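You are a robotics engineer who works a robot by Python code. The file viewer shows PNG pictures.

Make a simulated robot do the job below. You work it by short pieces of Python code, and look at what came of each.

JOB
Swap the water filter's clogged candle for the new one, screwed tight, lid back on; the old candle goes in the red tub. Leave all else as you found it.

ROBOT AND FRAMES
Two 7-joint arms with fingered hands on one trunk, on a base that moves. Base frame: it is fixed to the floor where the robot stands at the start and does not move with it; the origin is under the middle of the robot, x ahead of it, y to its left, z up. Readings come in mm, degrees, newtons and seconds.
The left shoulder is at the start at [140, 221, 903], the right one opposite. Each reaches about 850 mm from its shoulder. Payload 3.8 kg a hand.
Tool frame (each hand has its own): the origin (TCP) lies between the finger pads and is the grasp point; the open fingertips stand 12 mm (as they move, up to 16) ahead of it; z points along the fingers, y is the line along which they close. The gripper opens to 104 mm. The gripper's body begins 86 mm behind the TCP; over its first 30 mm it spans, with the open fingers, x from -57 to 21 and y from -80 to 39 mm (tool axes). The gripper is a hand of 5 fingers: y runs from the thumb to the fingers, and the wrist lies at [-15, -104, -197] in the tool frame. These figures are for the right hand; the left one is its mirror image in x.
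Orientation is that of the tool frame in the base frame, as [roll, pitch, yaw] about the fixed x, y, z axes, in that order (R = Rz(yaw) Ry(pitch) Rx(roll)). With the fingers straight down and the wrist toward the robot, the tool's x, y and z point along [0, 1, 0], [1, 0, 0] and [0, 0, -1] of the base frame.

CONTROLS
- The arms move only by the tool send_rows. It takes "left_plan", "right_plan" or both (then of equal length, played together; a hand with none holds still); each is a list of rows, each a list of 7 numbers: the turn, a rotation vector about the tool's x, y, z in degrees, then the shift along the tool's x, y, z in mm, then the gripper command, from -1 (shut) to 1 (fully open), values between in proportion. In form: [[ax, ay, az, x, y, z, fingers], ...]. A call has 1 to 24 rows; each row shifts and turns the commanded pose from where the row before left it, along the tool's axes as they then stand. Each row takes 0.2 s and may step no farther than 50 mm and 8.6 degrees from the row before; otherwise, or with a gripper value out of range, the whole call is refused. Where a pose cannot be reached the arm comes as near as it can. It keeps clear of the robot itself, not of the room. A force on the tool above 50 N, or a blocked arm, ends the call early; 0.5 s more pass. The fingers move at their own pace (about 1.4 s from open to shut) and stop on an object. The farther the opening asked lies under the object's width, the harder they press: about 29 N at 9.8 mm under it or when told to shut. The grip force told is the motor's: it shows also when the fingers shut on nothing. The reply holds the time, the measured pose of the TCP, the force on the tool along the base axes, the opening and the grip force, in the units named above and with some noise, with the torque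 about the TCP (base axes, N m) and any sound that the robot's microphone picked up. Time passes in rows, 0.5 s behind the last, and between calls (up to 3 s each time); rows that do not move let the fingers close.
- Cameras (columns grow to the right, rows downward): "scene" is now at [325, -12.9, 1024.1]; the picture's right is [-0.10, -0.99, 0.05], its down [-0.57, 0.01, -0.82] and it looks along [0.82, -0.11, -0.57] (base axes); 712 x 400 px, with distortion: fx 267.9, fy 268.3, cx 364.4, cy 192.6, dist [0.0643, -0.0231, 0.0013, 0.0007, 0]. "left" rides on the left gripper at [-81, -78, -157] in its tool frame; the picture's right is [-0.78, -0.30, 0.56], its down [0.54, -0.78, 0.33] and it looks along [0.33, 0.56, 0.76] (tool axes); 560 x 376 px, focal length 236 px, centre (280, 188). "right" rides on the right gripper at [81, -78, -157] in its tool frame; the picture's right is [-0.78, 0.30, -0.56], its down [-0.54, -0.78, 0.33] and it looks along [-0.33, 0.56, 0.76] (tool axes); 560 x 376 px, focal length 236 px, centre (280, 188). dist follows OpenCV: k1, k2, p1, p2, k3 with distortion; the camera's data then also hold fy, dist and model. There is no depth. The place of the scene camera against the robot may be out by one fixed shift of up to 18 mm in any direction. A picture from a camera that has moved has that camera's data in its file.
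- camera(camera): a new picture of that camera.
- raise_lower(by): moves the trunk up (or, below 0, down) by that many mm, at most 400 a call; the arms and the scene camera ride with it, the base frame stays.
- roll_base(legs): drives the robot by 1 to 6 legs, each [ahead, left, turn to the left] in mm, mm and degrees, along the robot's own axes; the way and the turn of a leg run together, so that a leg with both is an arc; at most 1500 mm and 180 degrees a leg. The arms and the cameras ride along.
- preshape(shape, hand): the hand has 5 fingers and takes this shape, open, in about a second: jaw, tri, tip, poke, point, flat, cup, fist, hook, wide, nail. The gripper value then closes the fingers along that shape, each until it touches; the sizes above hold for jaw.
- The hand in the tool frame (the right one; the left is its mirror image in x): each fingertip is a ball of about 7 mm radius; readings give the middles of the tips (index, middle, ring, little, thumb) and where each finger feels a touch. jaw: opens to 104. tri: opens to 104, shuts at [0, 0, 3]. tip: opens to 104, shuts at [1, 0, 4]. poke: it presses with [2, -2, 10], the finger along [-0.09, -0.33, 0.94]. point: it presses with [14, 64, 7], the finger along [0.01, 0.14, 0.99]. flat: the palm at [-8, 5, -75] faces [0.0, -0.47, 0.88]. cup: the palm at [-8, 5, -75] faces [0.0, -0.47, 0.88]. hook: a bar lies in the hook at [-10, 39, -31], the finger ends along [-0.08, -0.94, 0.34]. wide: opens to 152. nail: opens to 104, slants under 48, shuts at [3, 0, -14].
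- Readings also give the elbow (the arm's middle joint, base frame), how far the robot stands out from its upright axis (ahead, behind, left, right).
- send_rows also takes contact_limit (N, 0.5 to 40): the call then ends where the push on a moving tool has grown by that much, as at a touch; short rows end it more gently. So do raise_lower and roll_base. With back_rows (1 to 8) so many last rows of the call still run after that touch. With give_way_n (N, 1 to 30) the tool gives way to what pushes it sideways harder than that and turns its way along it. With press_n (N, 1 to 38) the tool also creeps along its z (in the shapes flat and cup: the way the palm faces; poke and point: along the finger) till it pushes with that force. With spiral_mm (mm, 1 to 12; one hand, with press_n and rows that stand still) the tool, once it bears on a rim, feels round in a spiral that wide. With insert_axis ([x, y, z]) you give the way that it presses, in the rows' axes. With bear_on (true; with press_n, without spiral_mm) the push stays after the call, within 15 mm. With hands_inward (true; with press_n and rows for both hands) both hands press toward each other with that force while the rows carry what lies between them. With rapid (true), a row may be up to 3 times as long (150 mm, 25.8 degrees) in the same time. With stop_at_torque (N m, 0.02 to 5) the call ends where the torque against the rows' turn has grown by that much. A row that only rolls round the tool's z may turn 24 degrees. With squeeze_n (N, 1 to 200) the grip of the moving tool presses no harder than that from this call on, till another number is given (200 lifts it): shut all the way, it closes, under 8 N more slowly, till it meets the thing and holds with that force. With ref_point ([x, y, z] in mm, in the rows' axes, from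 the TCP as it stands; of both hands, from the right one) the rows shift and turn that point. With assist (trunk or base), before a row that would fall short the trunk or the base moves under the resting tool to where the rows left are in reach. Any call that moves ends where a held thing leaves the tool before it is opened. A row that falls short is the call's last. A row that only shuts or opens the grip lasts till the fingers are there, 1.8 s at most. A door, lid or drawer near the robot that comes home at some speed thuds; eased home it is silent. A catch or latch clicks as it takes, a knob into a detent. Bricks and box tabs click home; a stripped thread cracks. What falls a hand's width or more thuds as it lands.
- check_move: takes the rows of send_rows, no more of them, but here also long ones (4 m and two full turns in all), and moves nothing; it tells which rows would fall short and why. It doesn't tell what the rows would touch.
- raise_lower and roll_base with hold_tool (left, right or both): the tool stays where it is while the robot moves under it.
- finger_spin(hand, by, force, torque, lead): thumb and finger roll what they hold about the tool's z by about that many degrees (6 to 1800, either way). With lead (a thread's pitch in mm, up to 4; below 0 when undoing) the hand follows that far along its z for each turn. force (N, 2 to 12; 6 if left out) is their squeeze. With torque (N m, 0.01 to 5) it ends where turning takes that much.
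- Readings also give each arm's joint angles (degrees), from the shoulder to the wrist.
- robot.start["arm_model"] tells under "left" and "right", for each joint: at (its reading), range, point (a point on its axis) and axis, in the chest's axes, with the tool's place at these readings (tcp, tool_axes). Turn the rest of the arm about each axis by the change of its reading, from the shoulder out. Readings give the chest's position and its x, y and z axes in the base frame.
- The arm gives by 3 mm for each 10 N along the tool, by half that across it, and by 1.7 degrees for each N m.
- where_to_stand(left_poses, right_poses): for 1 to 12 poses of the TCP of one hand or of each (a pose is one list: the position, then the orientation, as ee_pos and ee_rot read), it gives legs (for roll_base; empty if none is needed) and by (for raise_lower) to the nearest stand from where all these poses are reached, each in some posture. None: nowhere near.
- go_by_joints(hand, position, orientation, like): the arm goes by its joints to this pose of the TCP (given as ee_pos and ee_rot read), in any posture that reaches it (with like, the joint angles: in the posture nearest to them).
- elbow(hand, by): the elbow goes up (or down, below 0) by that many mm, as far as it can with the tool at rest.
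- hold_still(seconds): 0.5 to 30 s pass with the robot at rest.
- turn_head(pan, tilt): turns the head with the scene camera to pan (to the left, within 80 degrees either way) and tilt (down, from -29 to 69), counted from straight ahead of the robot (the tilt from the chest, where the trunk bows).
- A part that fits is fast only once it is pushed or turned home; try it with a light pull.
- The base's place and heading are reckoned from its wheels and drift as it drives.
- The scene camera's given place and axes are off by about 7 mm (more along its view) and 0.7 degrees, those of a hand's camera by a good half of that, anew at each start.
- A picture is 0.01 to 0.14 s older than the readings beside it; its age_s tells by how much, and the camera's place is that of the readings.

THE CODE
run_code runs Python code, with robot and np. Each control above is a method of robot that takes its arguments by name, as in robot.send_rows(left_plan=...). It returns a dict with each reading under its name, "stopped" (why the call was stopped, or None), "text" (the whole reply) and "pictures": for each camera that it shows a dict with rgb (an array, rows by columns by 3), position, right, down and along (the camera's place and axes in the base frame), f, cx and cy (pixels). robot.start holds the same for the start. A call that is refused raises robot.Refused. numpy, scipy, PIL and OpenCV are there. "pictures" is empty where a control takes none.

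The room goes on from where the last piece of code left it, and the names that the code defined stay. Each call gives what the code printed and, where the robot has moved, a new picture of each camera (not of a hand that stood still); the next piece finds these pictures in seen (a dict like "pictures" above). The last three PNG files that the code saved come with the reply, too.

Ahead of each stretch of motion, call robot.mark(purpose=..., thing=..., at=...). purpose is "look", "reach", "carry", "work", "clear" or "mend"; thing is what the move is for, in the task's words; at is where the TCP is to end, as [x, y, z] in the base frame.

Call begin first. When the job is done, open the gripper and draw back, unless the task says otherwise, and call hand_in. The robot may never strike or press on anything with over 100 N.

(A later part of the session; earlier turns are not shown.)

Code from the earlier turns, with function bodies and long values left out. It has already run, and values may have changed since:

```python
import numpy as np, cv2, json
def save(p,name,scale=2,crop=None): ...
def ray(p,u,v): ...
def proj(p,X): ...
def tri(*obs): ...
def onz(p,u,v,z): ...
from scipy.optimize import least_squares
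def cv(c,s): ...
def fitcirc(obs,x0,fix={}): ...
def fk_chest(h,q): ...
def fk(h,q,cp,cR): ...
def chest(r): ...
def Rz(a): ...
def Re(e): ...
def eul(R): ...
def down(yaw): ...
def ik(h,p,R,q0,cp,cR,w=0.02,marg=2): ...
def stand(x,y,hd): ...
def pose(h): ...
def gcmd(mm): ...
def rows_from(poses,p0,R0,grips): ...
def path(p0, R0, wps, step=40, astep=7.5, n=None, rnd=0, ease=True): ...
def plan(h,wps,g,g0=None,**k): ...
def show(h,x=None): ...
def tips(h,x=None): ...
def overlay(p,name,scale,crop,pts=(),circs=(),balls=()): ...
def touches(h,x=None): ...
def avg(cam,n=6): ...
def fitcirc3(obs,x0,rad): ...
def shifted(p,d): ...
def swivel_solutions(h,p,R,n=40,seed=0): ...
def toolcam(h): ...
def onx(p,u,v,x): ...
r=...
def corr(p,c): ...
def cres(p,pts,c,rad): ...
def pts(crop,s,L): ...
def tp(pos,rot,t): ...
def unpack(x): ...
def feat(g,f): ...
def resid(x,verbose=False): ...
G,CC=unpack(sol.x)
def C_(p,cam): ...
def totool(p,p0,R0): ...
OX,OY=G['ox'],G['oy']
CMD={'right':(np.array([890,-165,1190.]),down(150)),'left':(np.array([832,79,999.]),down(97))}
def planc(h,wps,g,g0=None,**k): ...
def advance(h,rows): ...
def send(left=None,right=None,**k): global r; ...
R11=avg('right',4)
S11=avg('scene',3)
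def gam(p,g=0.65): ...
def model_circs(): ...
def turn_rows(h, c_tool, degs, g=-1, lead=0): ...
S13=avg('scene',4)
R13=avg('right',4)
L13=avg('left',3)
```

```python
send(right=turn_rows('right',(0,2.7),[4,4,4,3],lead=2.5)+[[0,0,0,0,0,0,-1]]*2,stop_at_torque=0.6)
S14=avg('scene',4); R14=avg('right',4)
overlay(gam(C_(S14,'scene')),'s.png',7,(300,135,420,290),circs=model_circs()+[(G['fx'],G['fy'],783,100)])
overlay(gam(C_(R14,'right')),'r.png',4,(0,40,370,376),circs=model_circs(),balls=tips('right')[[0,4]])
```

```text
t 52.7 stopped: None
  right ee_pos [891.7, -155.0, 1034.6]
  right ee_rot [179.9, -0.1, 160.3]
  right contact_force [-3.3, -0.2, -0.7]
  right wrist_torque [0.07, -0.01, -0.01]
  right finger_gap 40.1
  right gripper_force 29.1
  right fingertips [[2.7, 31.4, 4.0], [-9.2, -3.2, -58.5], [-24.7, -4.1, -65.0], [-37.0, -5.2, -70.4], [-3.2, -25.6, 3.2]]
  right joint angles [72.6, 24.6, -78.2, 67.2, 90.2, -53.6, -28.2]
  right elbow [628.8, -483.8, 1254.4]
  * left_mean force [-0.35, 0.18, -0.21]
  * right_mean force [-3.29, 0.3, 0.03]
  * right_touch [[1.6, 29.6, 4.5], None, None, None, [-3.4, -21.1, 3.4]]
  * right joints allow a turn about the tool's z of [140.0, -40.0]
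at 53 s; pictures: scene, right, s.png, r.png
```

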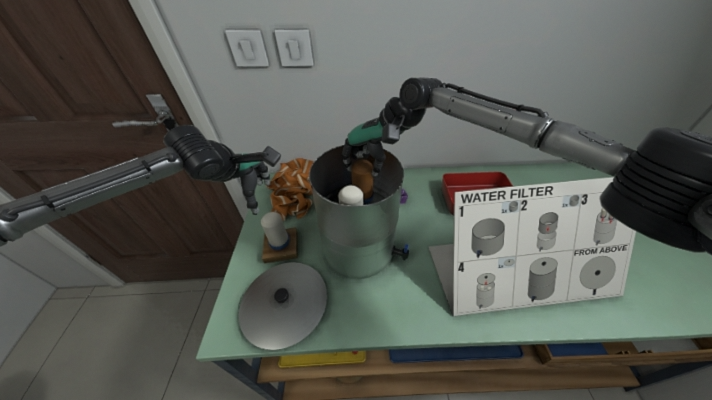

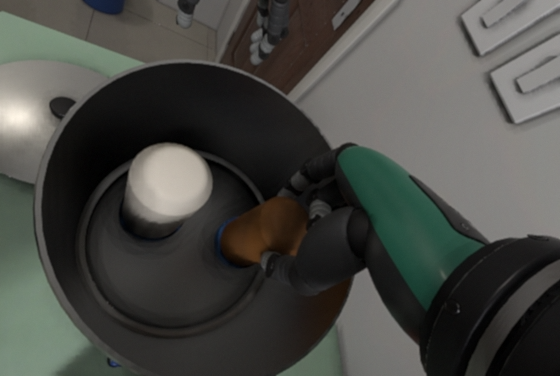

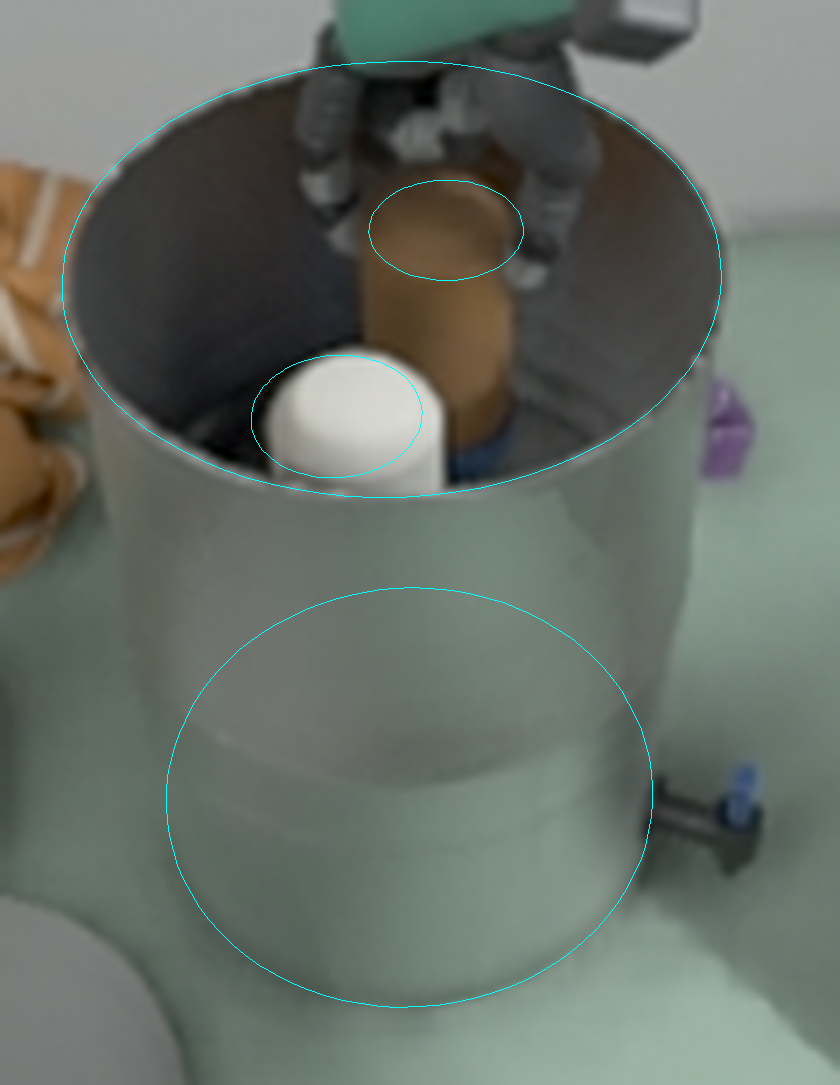

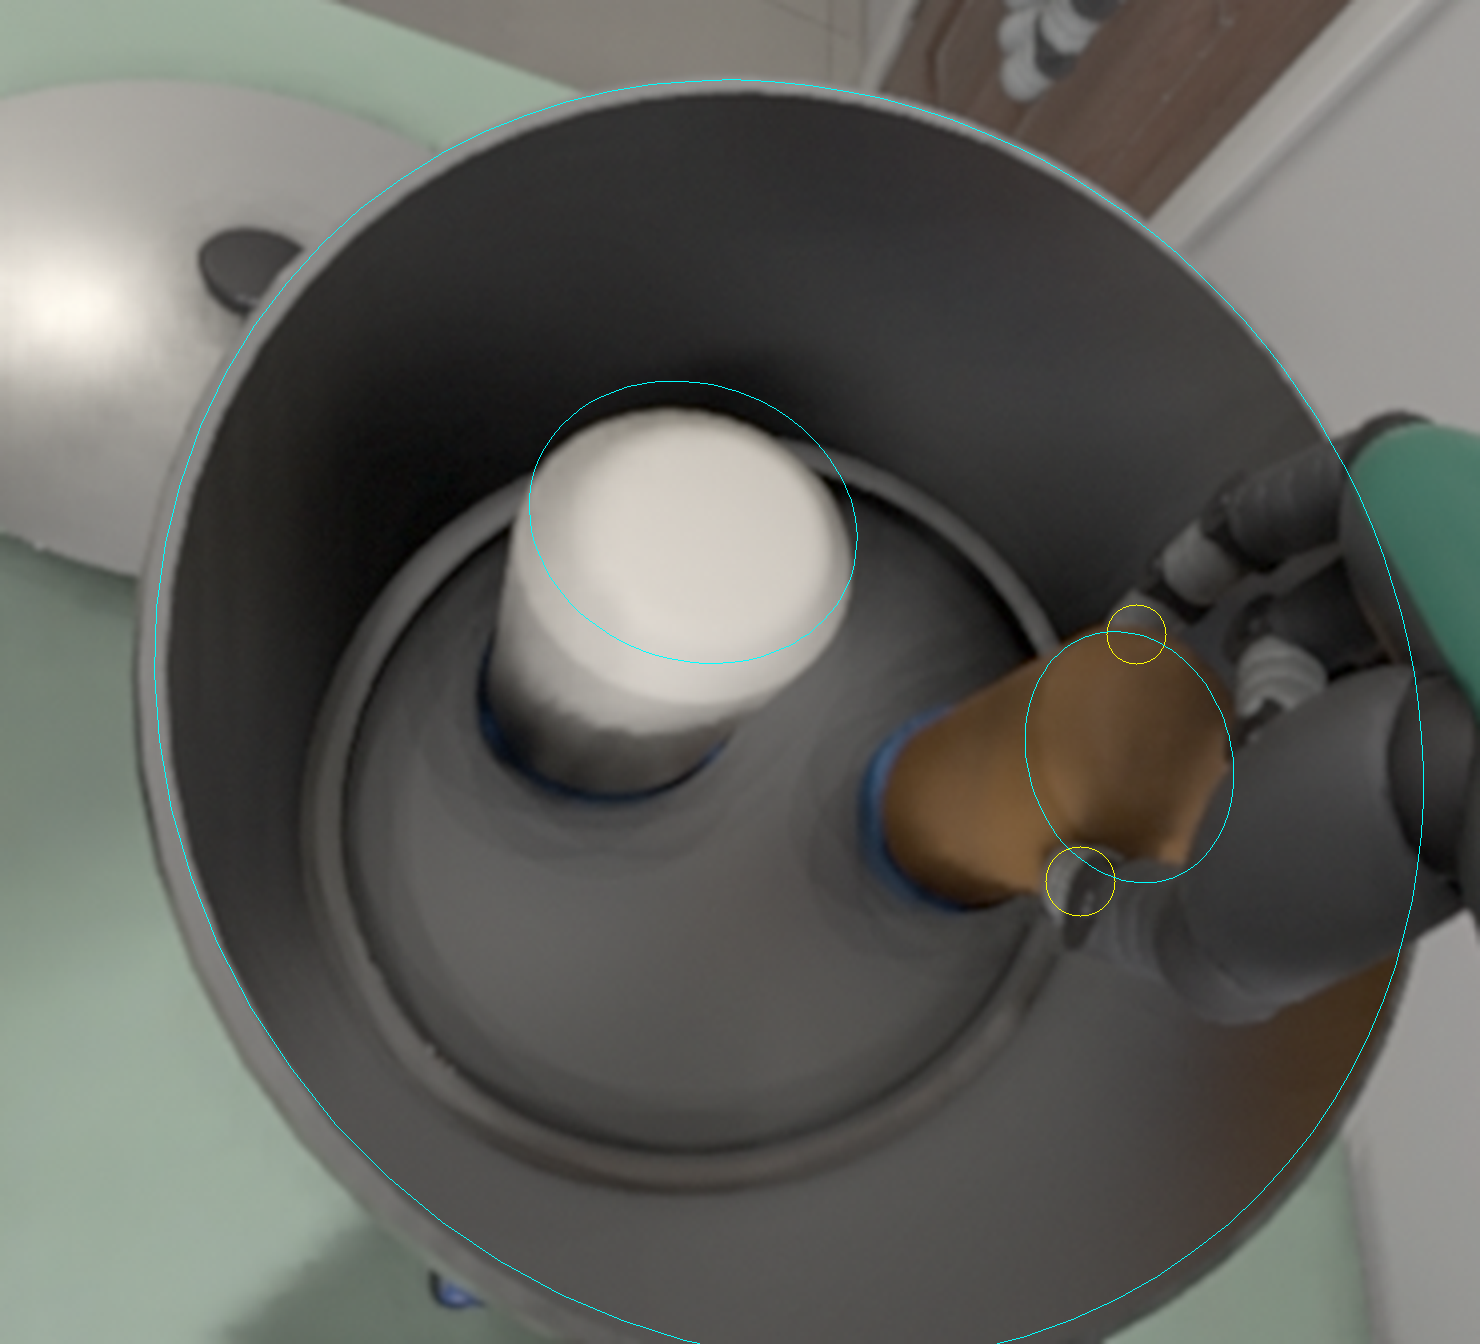

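```python
robot.mark(purpose="work",thing="clogged candle",at=[OX,OY,1042])
r=robot.finger_spin(hand='right',by=-360,force=6,lead=-2.5); show('right'); CMD['right']=pose('right')
S15=avg('scene',4); R15=avg('right',4); L15=avg('left',3)
overlay(gam(C_(S15,'scene')),'s.png',7,(300,135,420,290),circs=model_circs())
a=np.hstack([gam(L13)['rgb'][0:130,450:560],gam(L15)['rgb'][0:130,450:560]]); save(a,'l.png',6)
```

```text
t 103.3 stopped: None
  right ee_pos [892.1, -150.1, 1037.1]
  right ee_rot [179.6, -0.4, 159.9]
  right contact_force [0.4, 0.2, -0.7]
  right wrist_torque [-0.02, 0.0, 0.03]
  right finger_gap 60.1
  right gripper_force 0.0
  right fingertips [[0.0, 35.7, 3.7], [-8.6, -3.5, -47.2], [-24.6, -7.2, -55.9], [-36.1, -8.1, -61.9], [0.0, -37.9, 3.8]]
  right joint angles [65.3, 21.8, -64.7, 66.7, 79.9, -60.2, -28.4]
  right elbow [619.9, -472.1, 1227.3]
  * left_mean force [-0.06, 0.18, -0.03]
  * right_mean force [-0.05, 0.27, -0.19]
  * fingers rolled -360.0
  * strokes 5
at 103 s; pictures: scene, right, s.png, l.png
```

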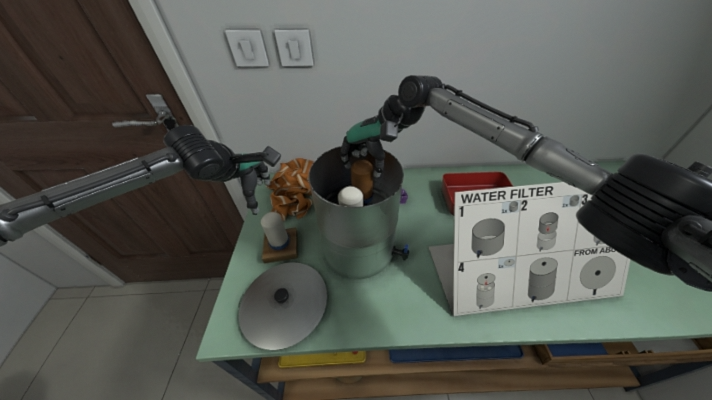

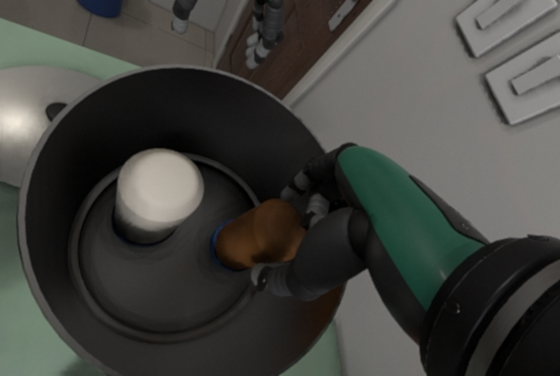

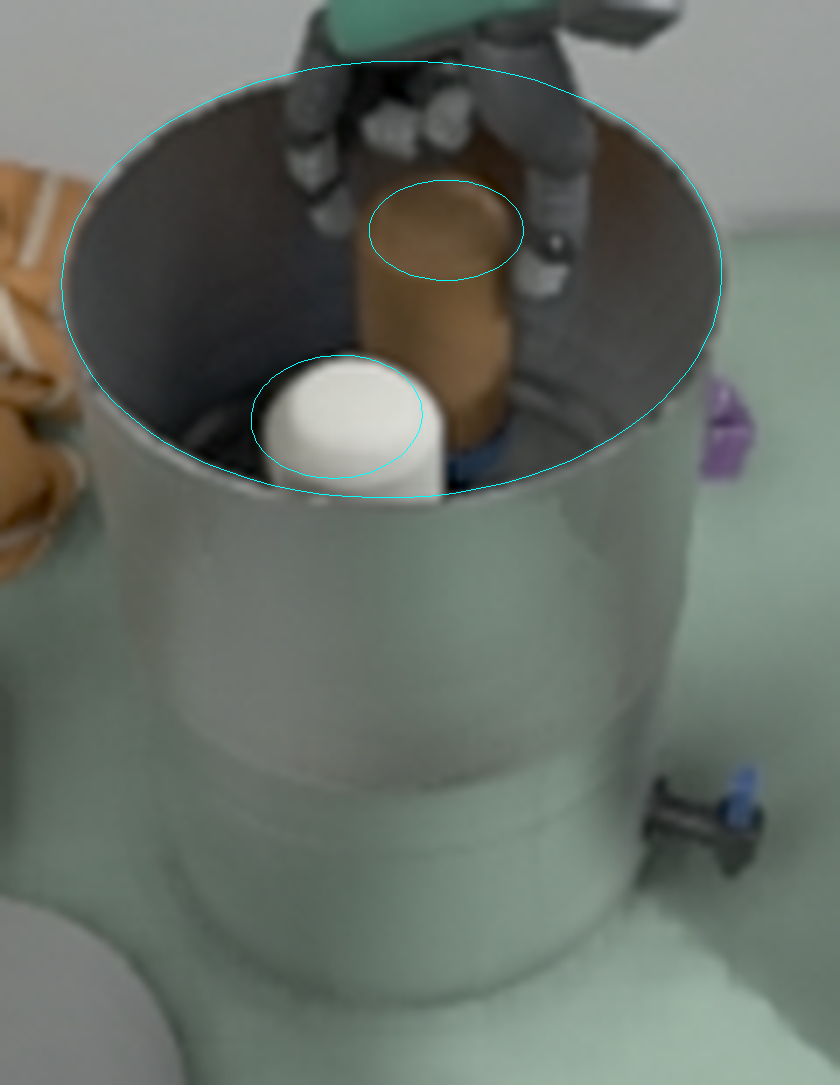

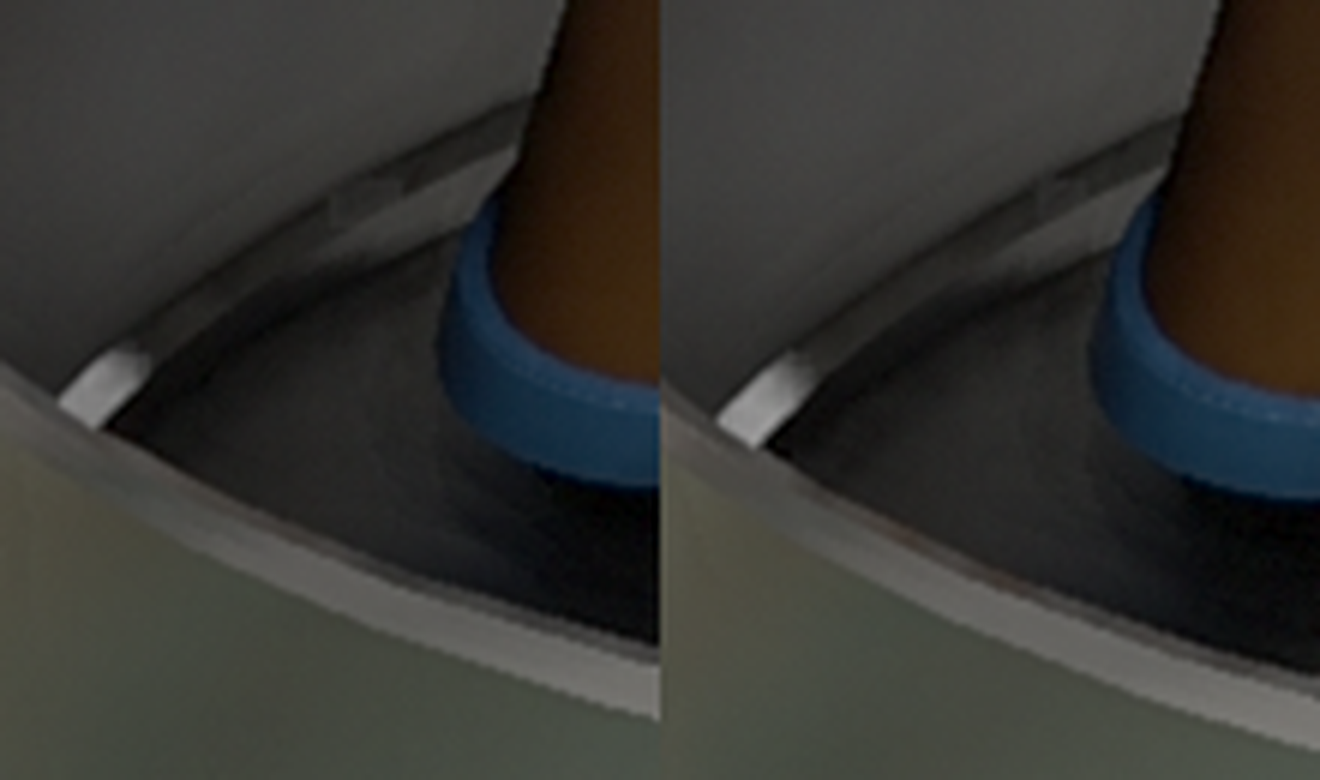

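```python
print(r['text'])
overlay(gam(C_(R15,'right')),'r.png',4,(0,50,370,376),circs=model_circs())
overlay(gam(C_(R15,'right')),'r2.png',10,(195,175,335,305))
overlay(gam(C_(S15,'scene')),'s.png',14,(325,145,395,215))
```

```text
time: 103.3
left_ee_pos: [833.1, 78.8, 999.1]
left_ee_rot: [180.0, 0.2, 97.0]
left_contact_force: [-0.1, 0.1, -0.3]
left_mean force: [-0.06, 0.18, -0.03]
left_wrist_torque: [-0.09, -0.03, -0.02]
left_finger_gap: 78.1
left_gripper_force: 0.0
left_shape: jaw
left_fingertips: [[-5.9, 45.3, 3.7], [10.8, 45.2, 3.9], [28.0, 44.8, 0.0], [42.7, 47.7, -13.3], [0.0, -46.0, 2.8]]
left_joint angles: [58.5, 53.3, -72.2, 98.8, 41.6, -59.2, 53.1]
left_elbow: [446.7, 253.6, 1234.4]
right_ee_pos: [892.1, -150.1, 1037.1]
right_ee_rot: [179.6, -0.4, 159.9]
right_contact_force: [0.4, 0.2, -0.7]
right_mean force: [-0.05, 0.27, -0.19]
right_wrist_torque: [-0.02, 0.0, 0.03]
right_finger_gap: 60.1
right_gripper_force: 0.0
right_shape: tip
right_fingertips: [[0.0, 35.7, 3.7], [-8.6, -3.5, -47.2], [-24.6, -7.2, -55.9], [-36.1, -8.1, -61.9], [0.0, -37.9, 3.8]]
right_joint angles: [65.3, 21.8, -64.7, 66.7, 79.9, -60.2, -28.4]
right_elbow: [619.9, -472.1, 1227.3]
trunk travel left (down, up): [-404.0, 52.0]
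robot x, y, heading: [318.9, -203.5, 6.8]
stands out: [644.0, 362.0, 512.0, 384.0]
chest position: [289.5, -204.6, 1334.8]
chest axes: [[0.9931, 0.1169, -0.0086], [-0.1169, 0.9931, -0.0001], [0.0085, 0.0011, 1.0]]
head pan, tilt: [-3.0, 44.9]
fingers rolled: -360.0
strokes: 5
at 103 s; pictures: r.png, r2.png, s.png
```

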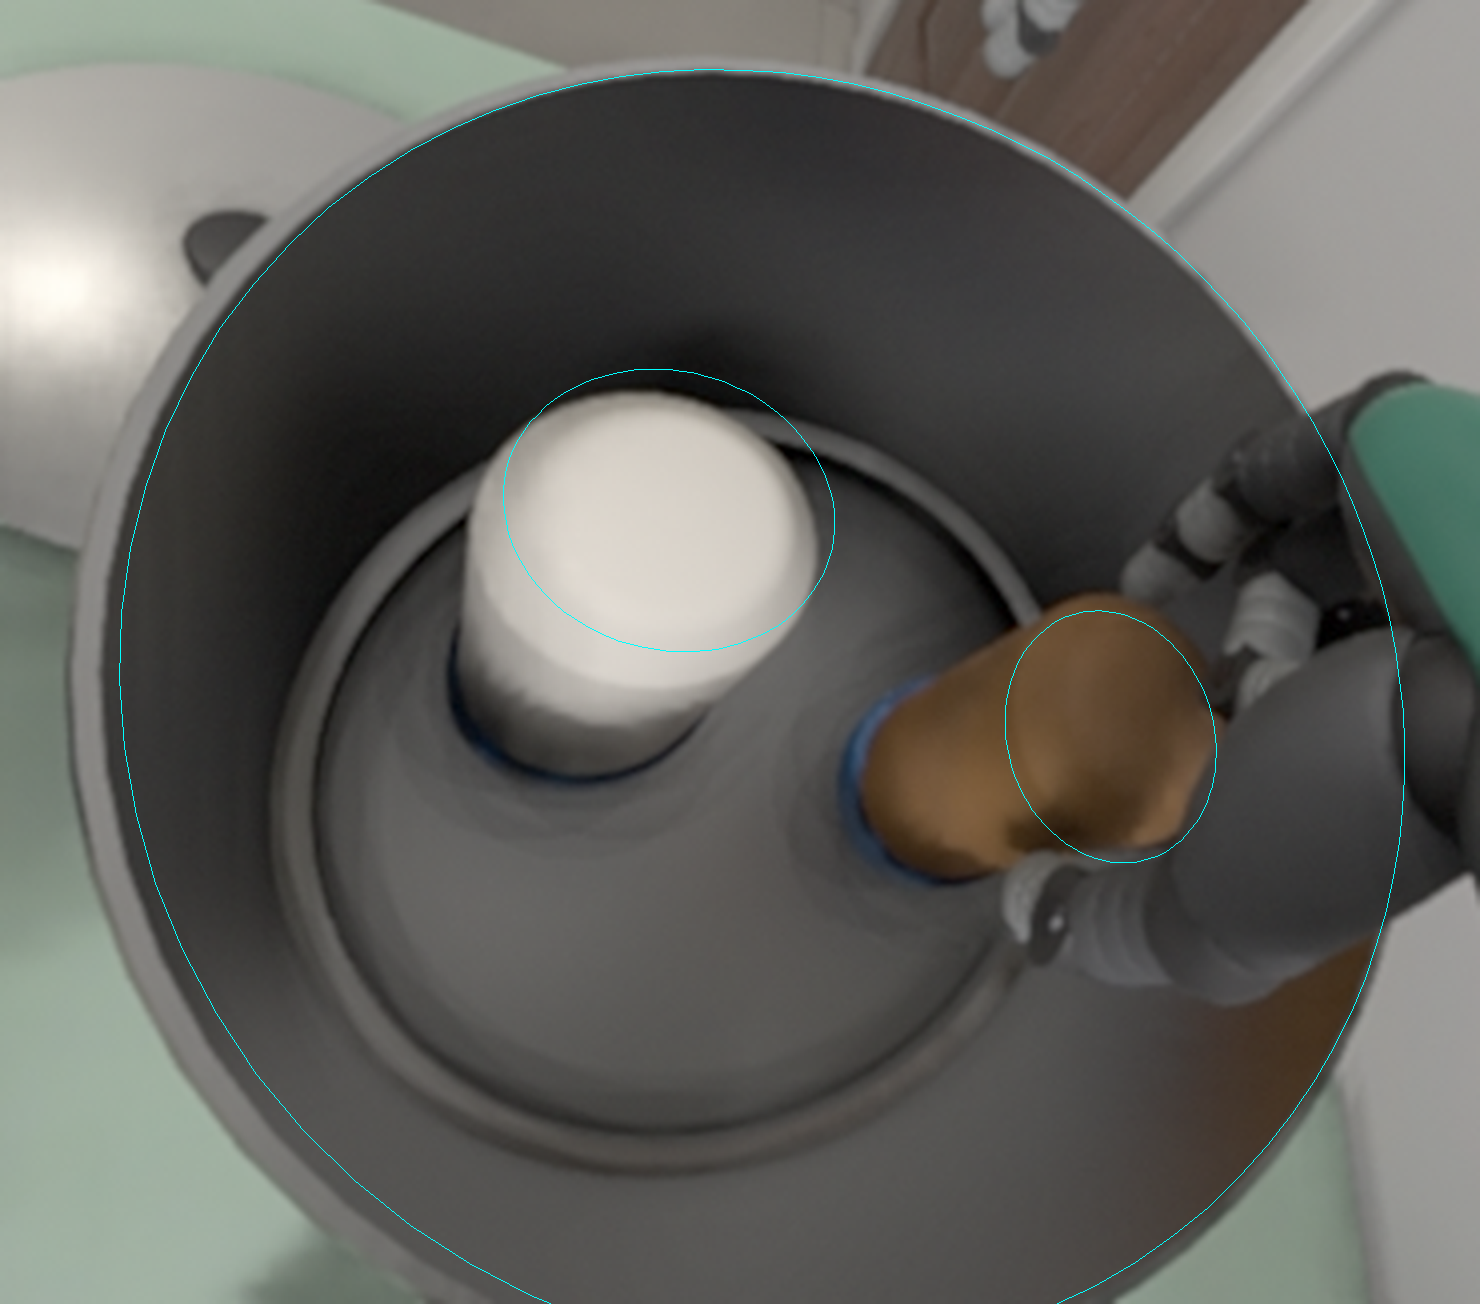

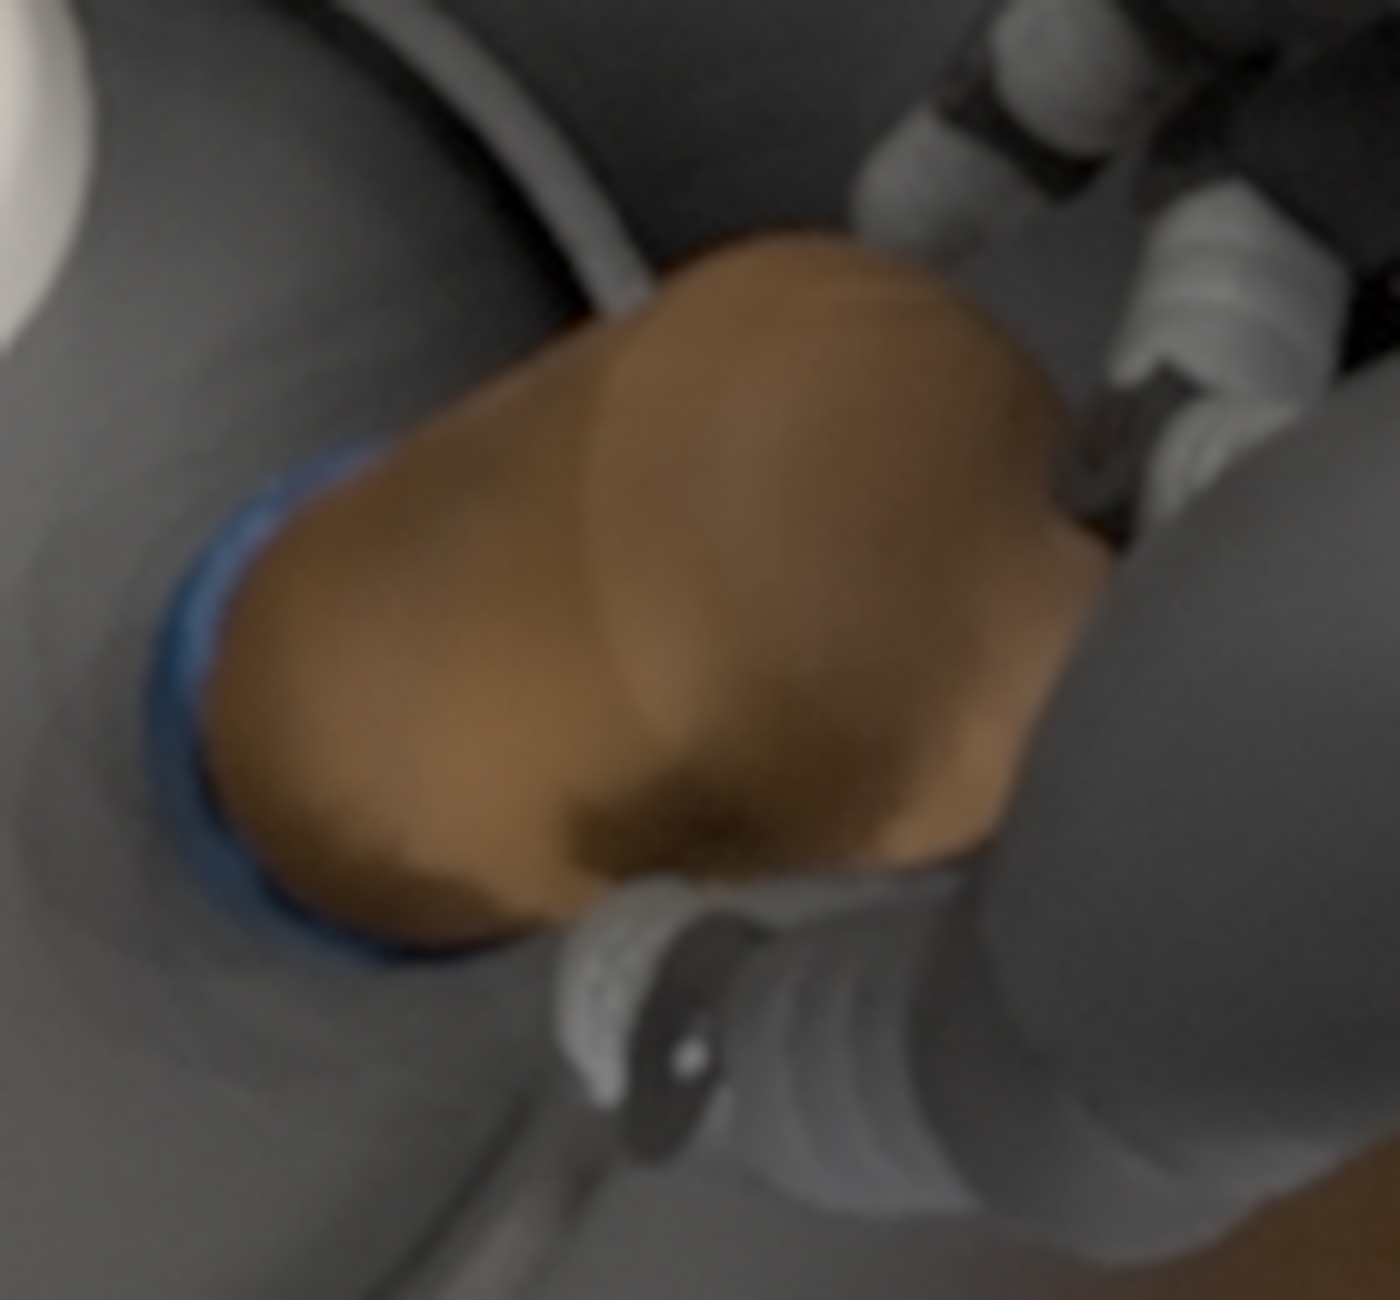

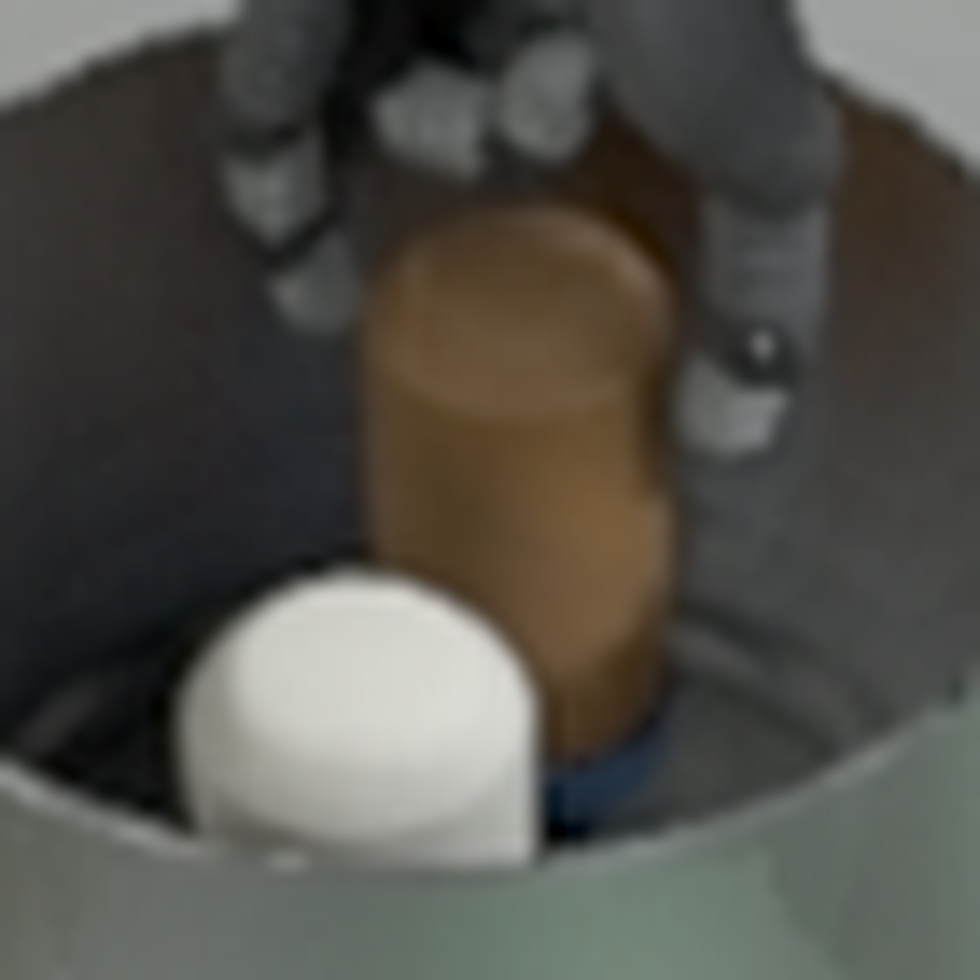

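```python
def fitc(obs,x0,rad,z=None):
    def res(x):
        c=np.array([x[0],x[1],x[2] if z is None else z]); return np.concatenate([cres(C_(p,cam),P_,c,rad) for cam,p,P_ in obs]+[[1e-4*(x[2]-x0[2])]])
    s=least_squares(res,np.array(x0,float)); x=s.x.copy()
    if z is not None: x[2]=z
    return x.round(1),round(float(np.sqrt(np.mean(s.fun**2))),2)
print('rim',fitc([('right',R15,pts((0,50),4,[(88,670),(140,400),(290,210),(500,92),(710,64),(950,100),(1150,210),(1290,385),(1385,930),(1300,1140),(400,1285),(200,1070),(110,850)]))],[848,-142,1068],99.9))
print('white',fitc([('right',R15,pts((0,50),4,[(470,540),(510,440),(635,392),(760,440),(820,560),(770,655),(660,690),(530,640)])),('scene',S15,pts((325,145),14,[(175,730),(230,810),(355,838),(470,808),(538,720)]))],[804,-133,1042],25.6))
print('old',fitc([('right',R15,pts((195,175),10,[(585,480),(605,350),(680,265),(790,230),(610,640),(665,735)])),('scene',S15,pts((325,145),14,[(358,330),(410,395),(515,420),(615,395),(678,325)]))],[892,-152,1044],25.6))
print('old before',fitc([('right',R11,pts((90,130),5,[(695,540),(730,440),(810,408),(720,625),(820,678)])),('scene',S11,pts((305,90),9,[(430,700),(460,745),(530,765),(595,748),(630,700)]))],[892,-152,1044],25.6))
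```

```text
rim (array([ 847.2, -144.1, 1072. ]), 1.52)
white (array([ 801.9, -134.5, 1042.5]), 0.77)
old (array([ 893.6, -150.3, 1041.3]), 0.37)
old before (array([ 892., -155., 1043.]), 0.27)
at 103 s; pictures: none, as the robot has not moved
```

```python
AX=np.array([892.6,-150.4])
def spin_to(h,p,yaw,g,astep=22):
    # pure rolls about z may be 24 deg a row; first row takes the small correction
    p0,R0=CMD[h]; y0=eul(R0)[2]; d=(yaw-y0+180)%360-180
    rows=[]
    if np.linalg.norm(p-p0)>0.05 or abs(R0[2,2]+1)>1e-7:
        d1=np.clip(d,-7,7); rows+=rows_from([(np.array(p,float),down(y0+d1))],p0,R0,[g]); d-=d1
    n=int(np.ceil(abs(d)/astep-1e-9))
    rows+=[[0,0,-d/n,0,0,0,g] for _ in range(n)]
    return rows
robot.mark(purpose="work",thing="clogged candle",at=[*AX,1040])
rows=spin_to('right',np.array([*AX,1036.]),124,gcmd(62))+[[0,0,0,0,0,0,-1]]
send(right=rows,squeeze_n=14); print(touches('right'))
send(right=[[0,0,-d,0,0,0,-1] for d in (10,18,18,14,8)],stop_at_torque=0.4)
send(right=[[0,0,0,0,0,-1.5,-1]]*4+[[0,0,0,0,0,0,-1]]*3,contact_limit=4)
```

```text
t 106.5 stopped: None
  right ee_pos [893.0, -152.0, 1037.4]
  right ee_rot [179.8, -0.2, 124.1]
  right contact_force [1.5, 1.7, -0.3]
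  right wrist_torque [0.01, 0.02, 0.01]
  right finger_gap 44.0
  right gripper_force 14.0
  right fingertips [[-0.5, 29.1, 4.1], [-9.3, -3.4, -57.7], [-24.4, -6.5, -66.3], [-36.8, -6.2, -70.3], [0.4, -31.2, 2.6]]
  right joint angles [63.9, 25.0, -69.2, 81.5, 48.8, -60.6, 27.4]
  right elbow [616.3, -488.0, 1219.5]
  * right_touch [[-0.6, 25.1, 4.9], None, None, None, [0.1, -26.2, 2.7]]
  * right joints allow a turn about the tool's z of [100.0, -70.0]
[[ 914.1 -138.4 1032.6]
 [ 871.3 -166.6 1034.6]]
t 108.0 stopped: None
  right ee_pos [891.2, -152.3, 1036.5]
  right ee_rot [179.6, -0.1, -167.8]
  right contact_force [1.5, 0.3, -0.3]
  right wrist_torque [-0.02, 0.02, -0.03]
  right finger_gap 44.1
  right gripper_force 13.9
  right fingertips [[-0.5, 29.1, 4.1], [-8.5, -1.7, -59.5], [-24.7, -5.7, -65.2], [-36.8, -6.2, -70.3], [-0.3, -29.9, 3.9]]
  right joint angles [71.3, 7.9, -61.0, 37.3, 93.9, -78.4, -74.8]
  right elbow [634.1, -398.4, 1253.4]
  * right_touch [[-1.2, 25.5, 4.0], None, None, None, [0.2, -26.1, 2.8]]
  * right joints allow a turn about the tool's z of [170.0, 0.0]
t 109.2 stopped: stopped in row 3 (right hand): the force on the tool changed by as much as was asked; the commanded pose now lies on the row's line, as far along as the tool got
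  right ee_pos [893.2, -152.0, 1036.7]
  right ee_rot [179.6, -0.1, -168.1]
  right contact_force [0.3, 0.2, -0.5]
  right wrist_torque [0.01, 0.01, -0.03]
  right finger_gap 44.1
  right gripper_force 13.7
  right fingertips [[0.0, 28.7, 3.5], [-8.5, -1.7, -59.5], [-25.6, -4.5, -65.5], [-36.8, -6.2, -70.3], [-1.2, -30.0, 3.0]]
  right joint angles [71.2, 7.9, -60.8, 37.4, 93.7, -78.3, -74.6]
  right elbow [635.9, -403.5, 1250.5]
  * right_touch [[-0.3, 25.3, 4.3], None, None, None, [-1.2, -26.1, 3.0]]
  * right joints allow a turn about the tool's z of [170.0, 0.0]
  * stopped in row 3 (right hand) the force on the tool changed by as much as was asked; the commanded pose now lies on the row's line, as far along as the tool got
at 109 s; pictures: scene, right
```

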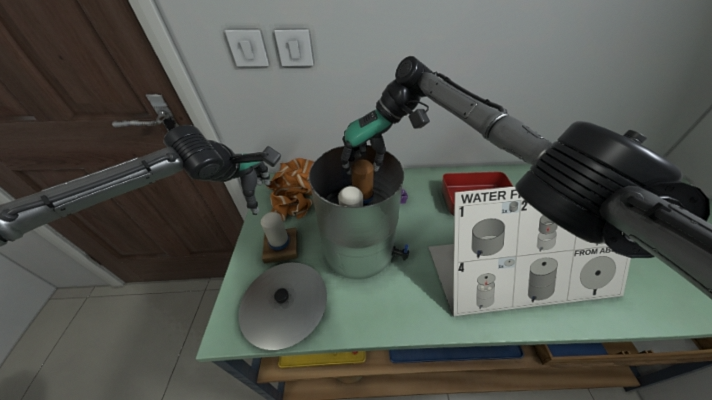

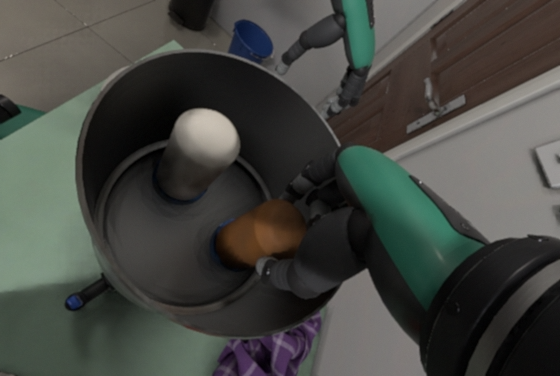

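```python
def brief(h,tag=''):
    print(tag,'t',r['time'],r[h+'_ee_pos'],round(r[h+'_ee_rot'][2]),'F',r[h+'_contact_force'],'T',r[h+'_wrist_torque'],'gap',r[h+'_finger_gap'],(r['stopped'] or '')[:60],r.get('sound',''))
_show=show
def quiet(on):
    global show
    show=(lambda *a,**k:None) if on else _show
quiet(True)
free=False
for i in range(4):
    z=1036.5+0.4*(i+1)
    rows=[[0,0,0,0,0,0,gcmd(60)]]+spin_to('right',np.array([*AX,z]),124,gcmd(60))+[[0,0,0,0,0,0,-1]]+[[0,0,-d,0,0,-0.4*d/66,-1] for d in (12,20,20,14)]
    send(right=rows); brief('right','turn')
    if r['stopped']: break
    send(right=[[0,0,0,0,0,-2,-1]]*3,contact_limit=4); brief('right','pull')
    if not r['stopped']: free=True; break
quiet(False); print(i,free); show('right')
```

```text
turn t 113.7 [891.8, -150.7, 1038.5] -170 F [0.2, -1.7, -0.3] T [-0.01, -0.01, -0.06] gap 42.9  
pull t 114.8 [891.5, -149.8, 1038.7] -170 F [0.7, -0.7, -1.1] T [0.04, -0.02, -0.07] gap 42.4 stopped in row 3 (right hand): the force on the tool changed 
turn t 119.1 [894.0, -152.0, 1039.0] -170 F [1.1, -1.5, -0.6] T [0.0, 0.01, -0.05] gap 43.4  
pull t 120.3 [894.0, -151.9, 1039.3] -170 F [0.9, 0.4, -3.3] T [0.01, 0.02, -0.03] gap 43.0 stopped in row 3 (right hand): the force on the tool changed 
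turn t 124.5 [892.6, -150.0, 1036.5] -170 F [1.7, -2.2, -0.8] T [-0.02, 0.01, -0.03] gap 44.1  
pull t 125.7 [892.6, -150.2, 1036.6] -170 F [1.4, -0.4, -0.3] T [0.0, -0.03, -0.03] gap 43.8 stopped in row 3 (right hand): the force on the tool changed 
turn t 130.6 [891.9, -150.7, 1038.9] -170 F [3.6, -0.6, -0.7] T [-0.03, 0.0, -0.04] gap 44.3  
pull t 131.8 [891.1, -151.8, 1038.9] -170 F [2.6, -0.7, -3.0] T [0.0, -0.03, -0.08] gap 44.3 stopped in row 3 (right hand): the force on the tool changed 
3 False
t 131.8 stopped: stopped in row 3 (right hand): the force on the tool changed by as much as was asked; the commanded pose now lies on the row's line, as far along as the tool got
  right ee_pos [891.1, -151.8, 1038.9]
  right ee_rot [179.9, -0.6, -169.8]
  right contact_force [2.6, -0.7, -3.0]
  right wrist_torque [0.0, -0.03, -0.08]
  right finger_gap 44.3
  right gripper_force 13.7
  right fingertips [[-0.1, 32.4, 4.4], [-8.9, -2.6, -58.9], [-24.9, -4.5, -66.3], [-37.3, -5.7, -70.7], [-1.4, -27.5, 3.1]]
  right joint angles [71.5, 9.2, -62.6, 39.9, 94.8, -77.0, -71.3]
  right elbow [635.5, -411.5, 1255.0]
  * right_touch [[0.0, 28.2, 4.2], None, None, None, [-1.0, -23.5, 3.8]]
  * right joints allow a turn about the tool's z of [170.0, -10.0]
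  * stopped in row 3 (right hand) the force on the tool changed by as much as was asked; the commanded pose now lies on the row's line, as far along as the tool got
at 132 s; pictures: scene
```

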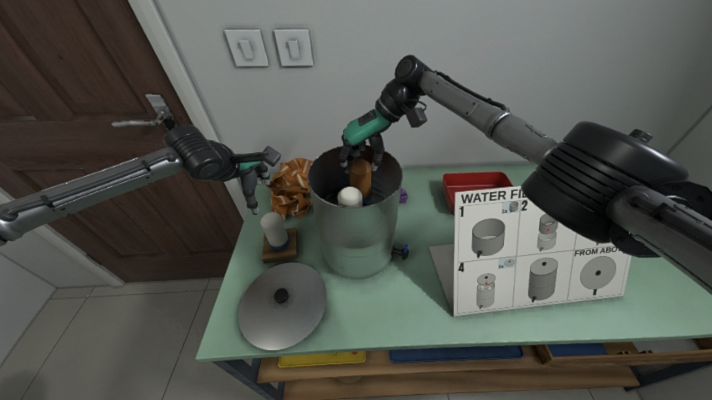

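```python
S16=avg('scene',4); R16=avg('right',4); L16=avg('left',3)
overlay(gam(C_(S16,'scene')),'s.png',7,(300,135,420,290),circs=model_circs()+[(G['fx'],G['fy'],783,100)])
a=np.hstack([gam(L13)['rgb'][0:130,450:560],gam(L16)['rgb'][0:130,450:560]]); save(a,'l.png',6)
overlay(gam(C_(R16,'right')),'r.png',4,(50,40,370,350),circs=model_circs())
```

```text
at 132 s; pictures: s.png, l.png, r.png
```

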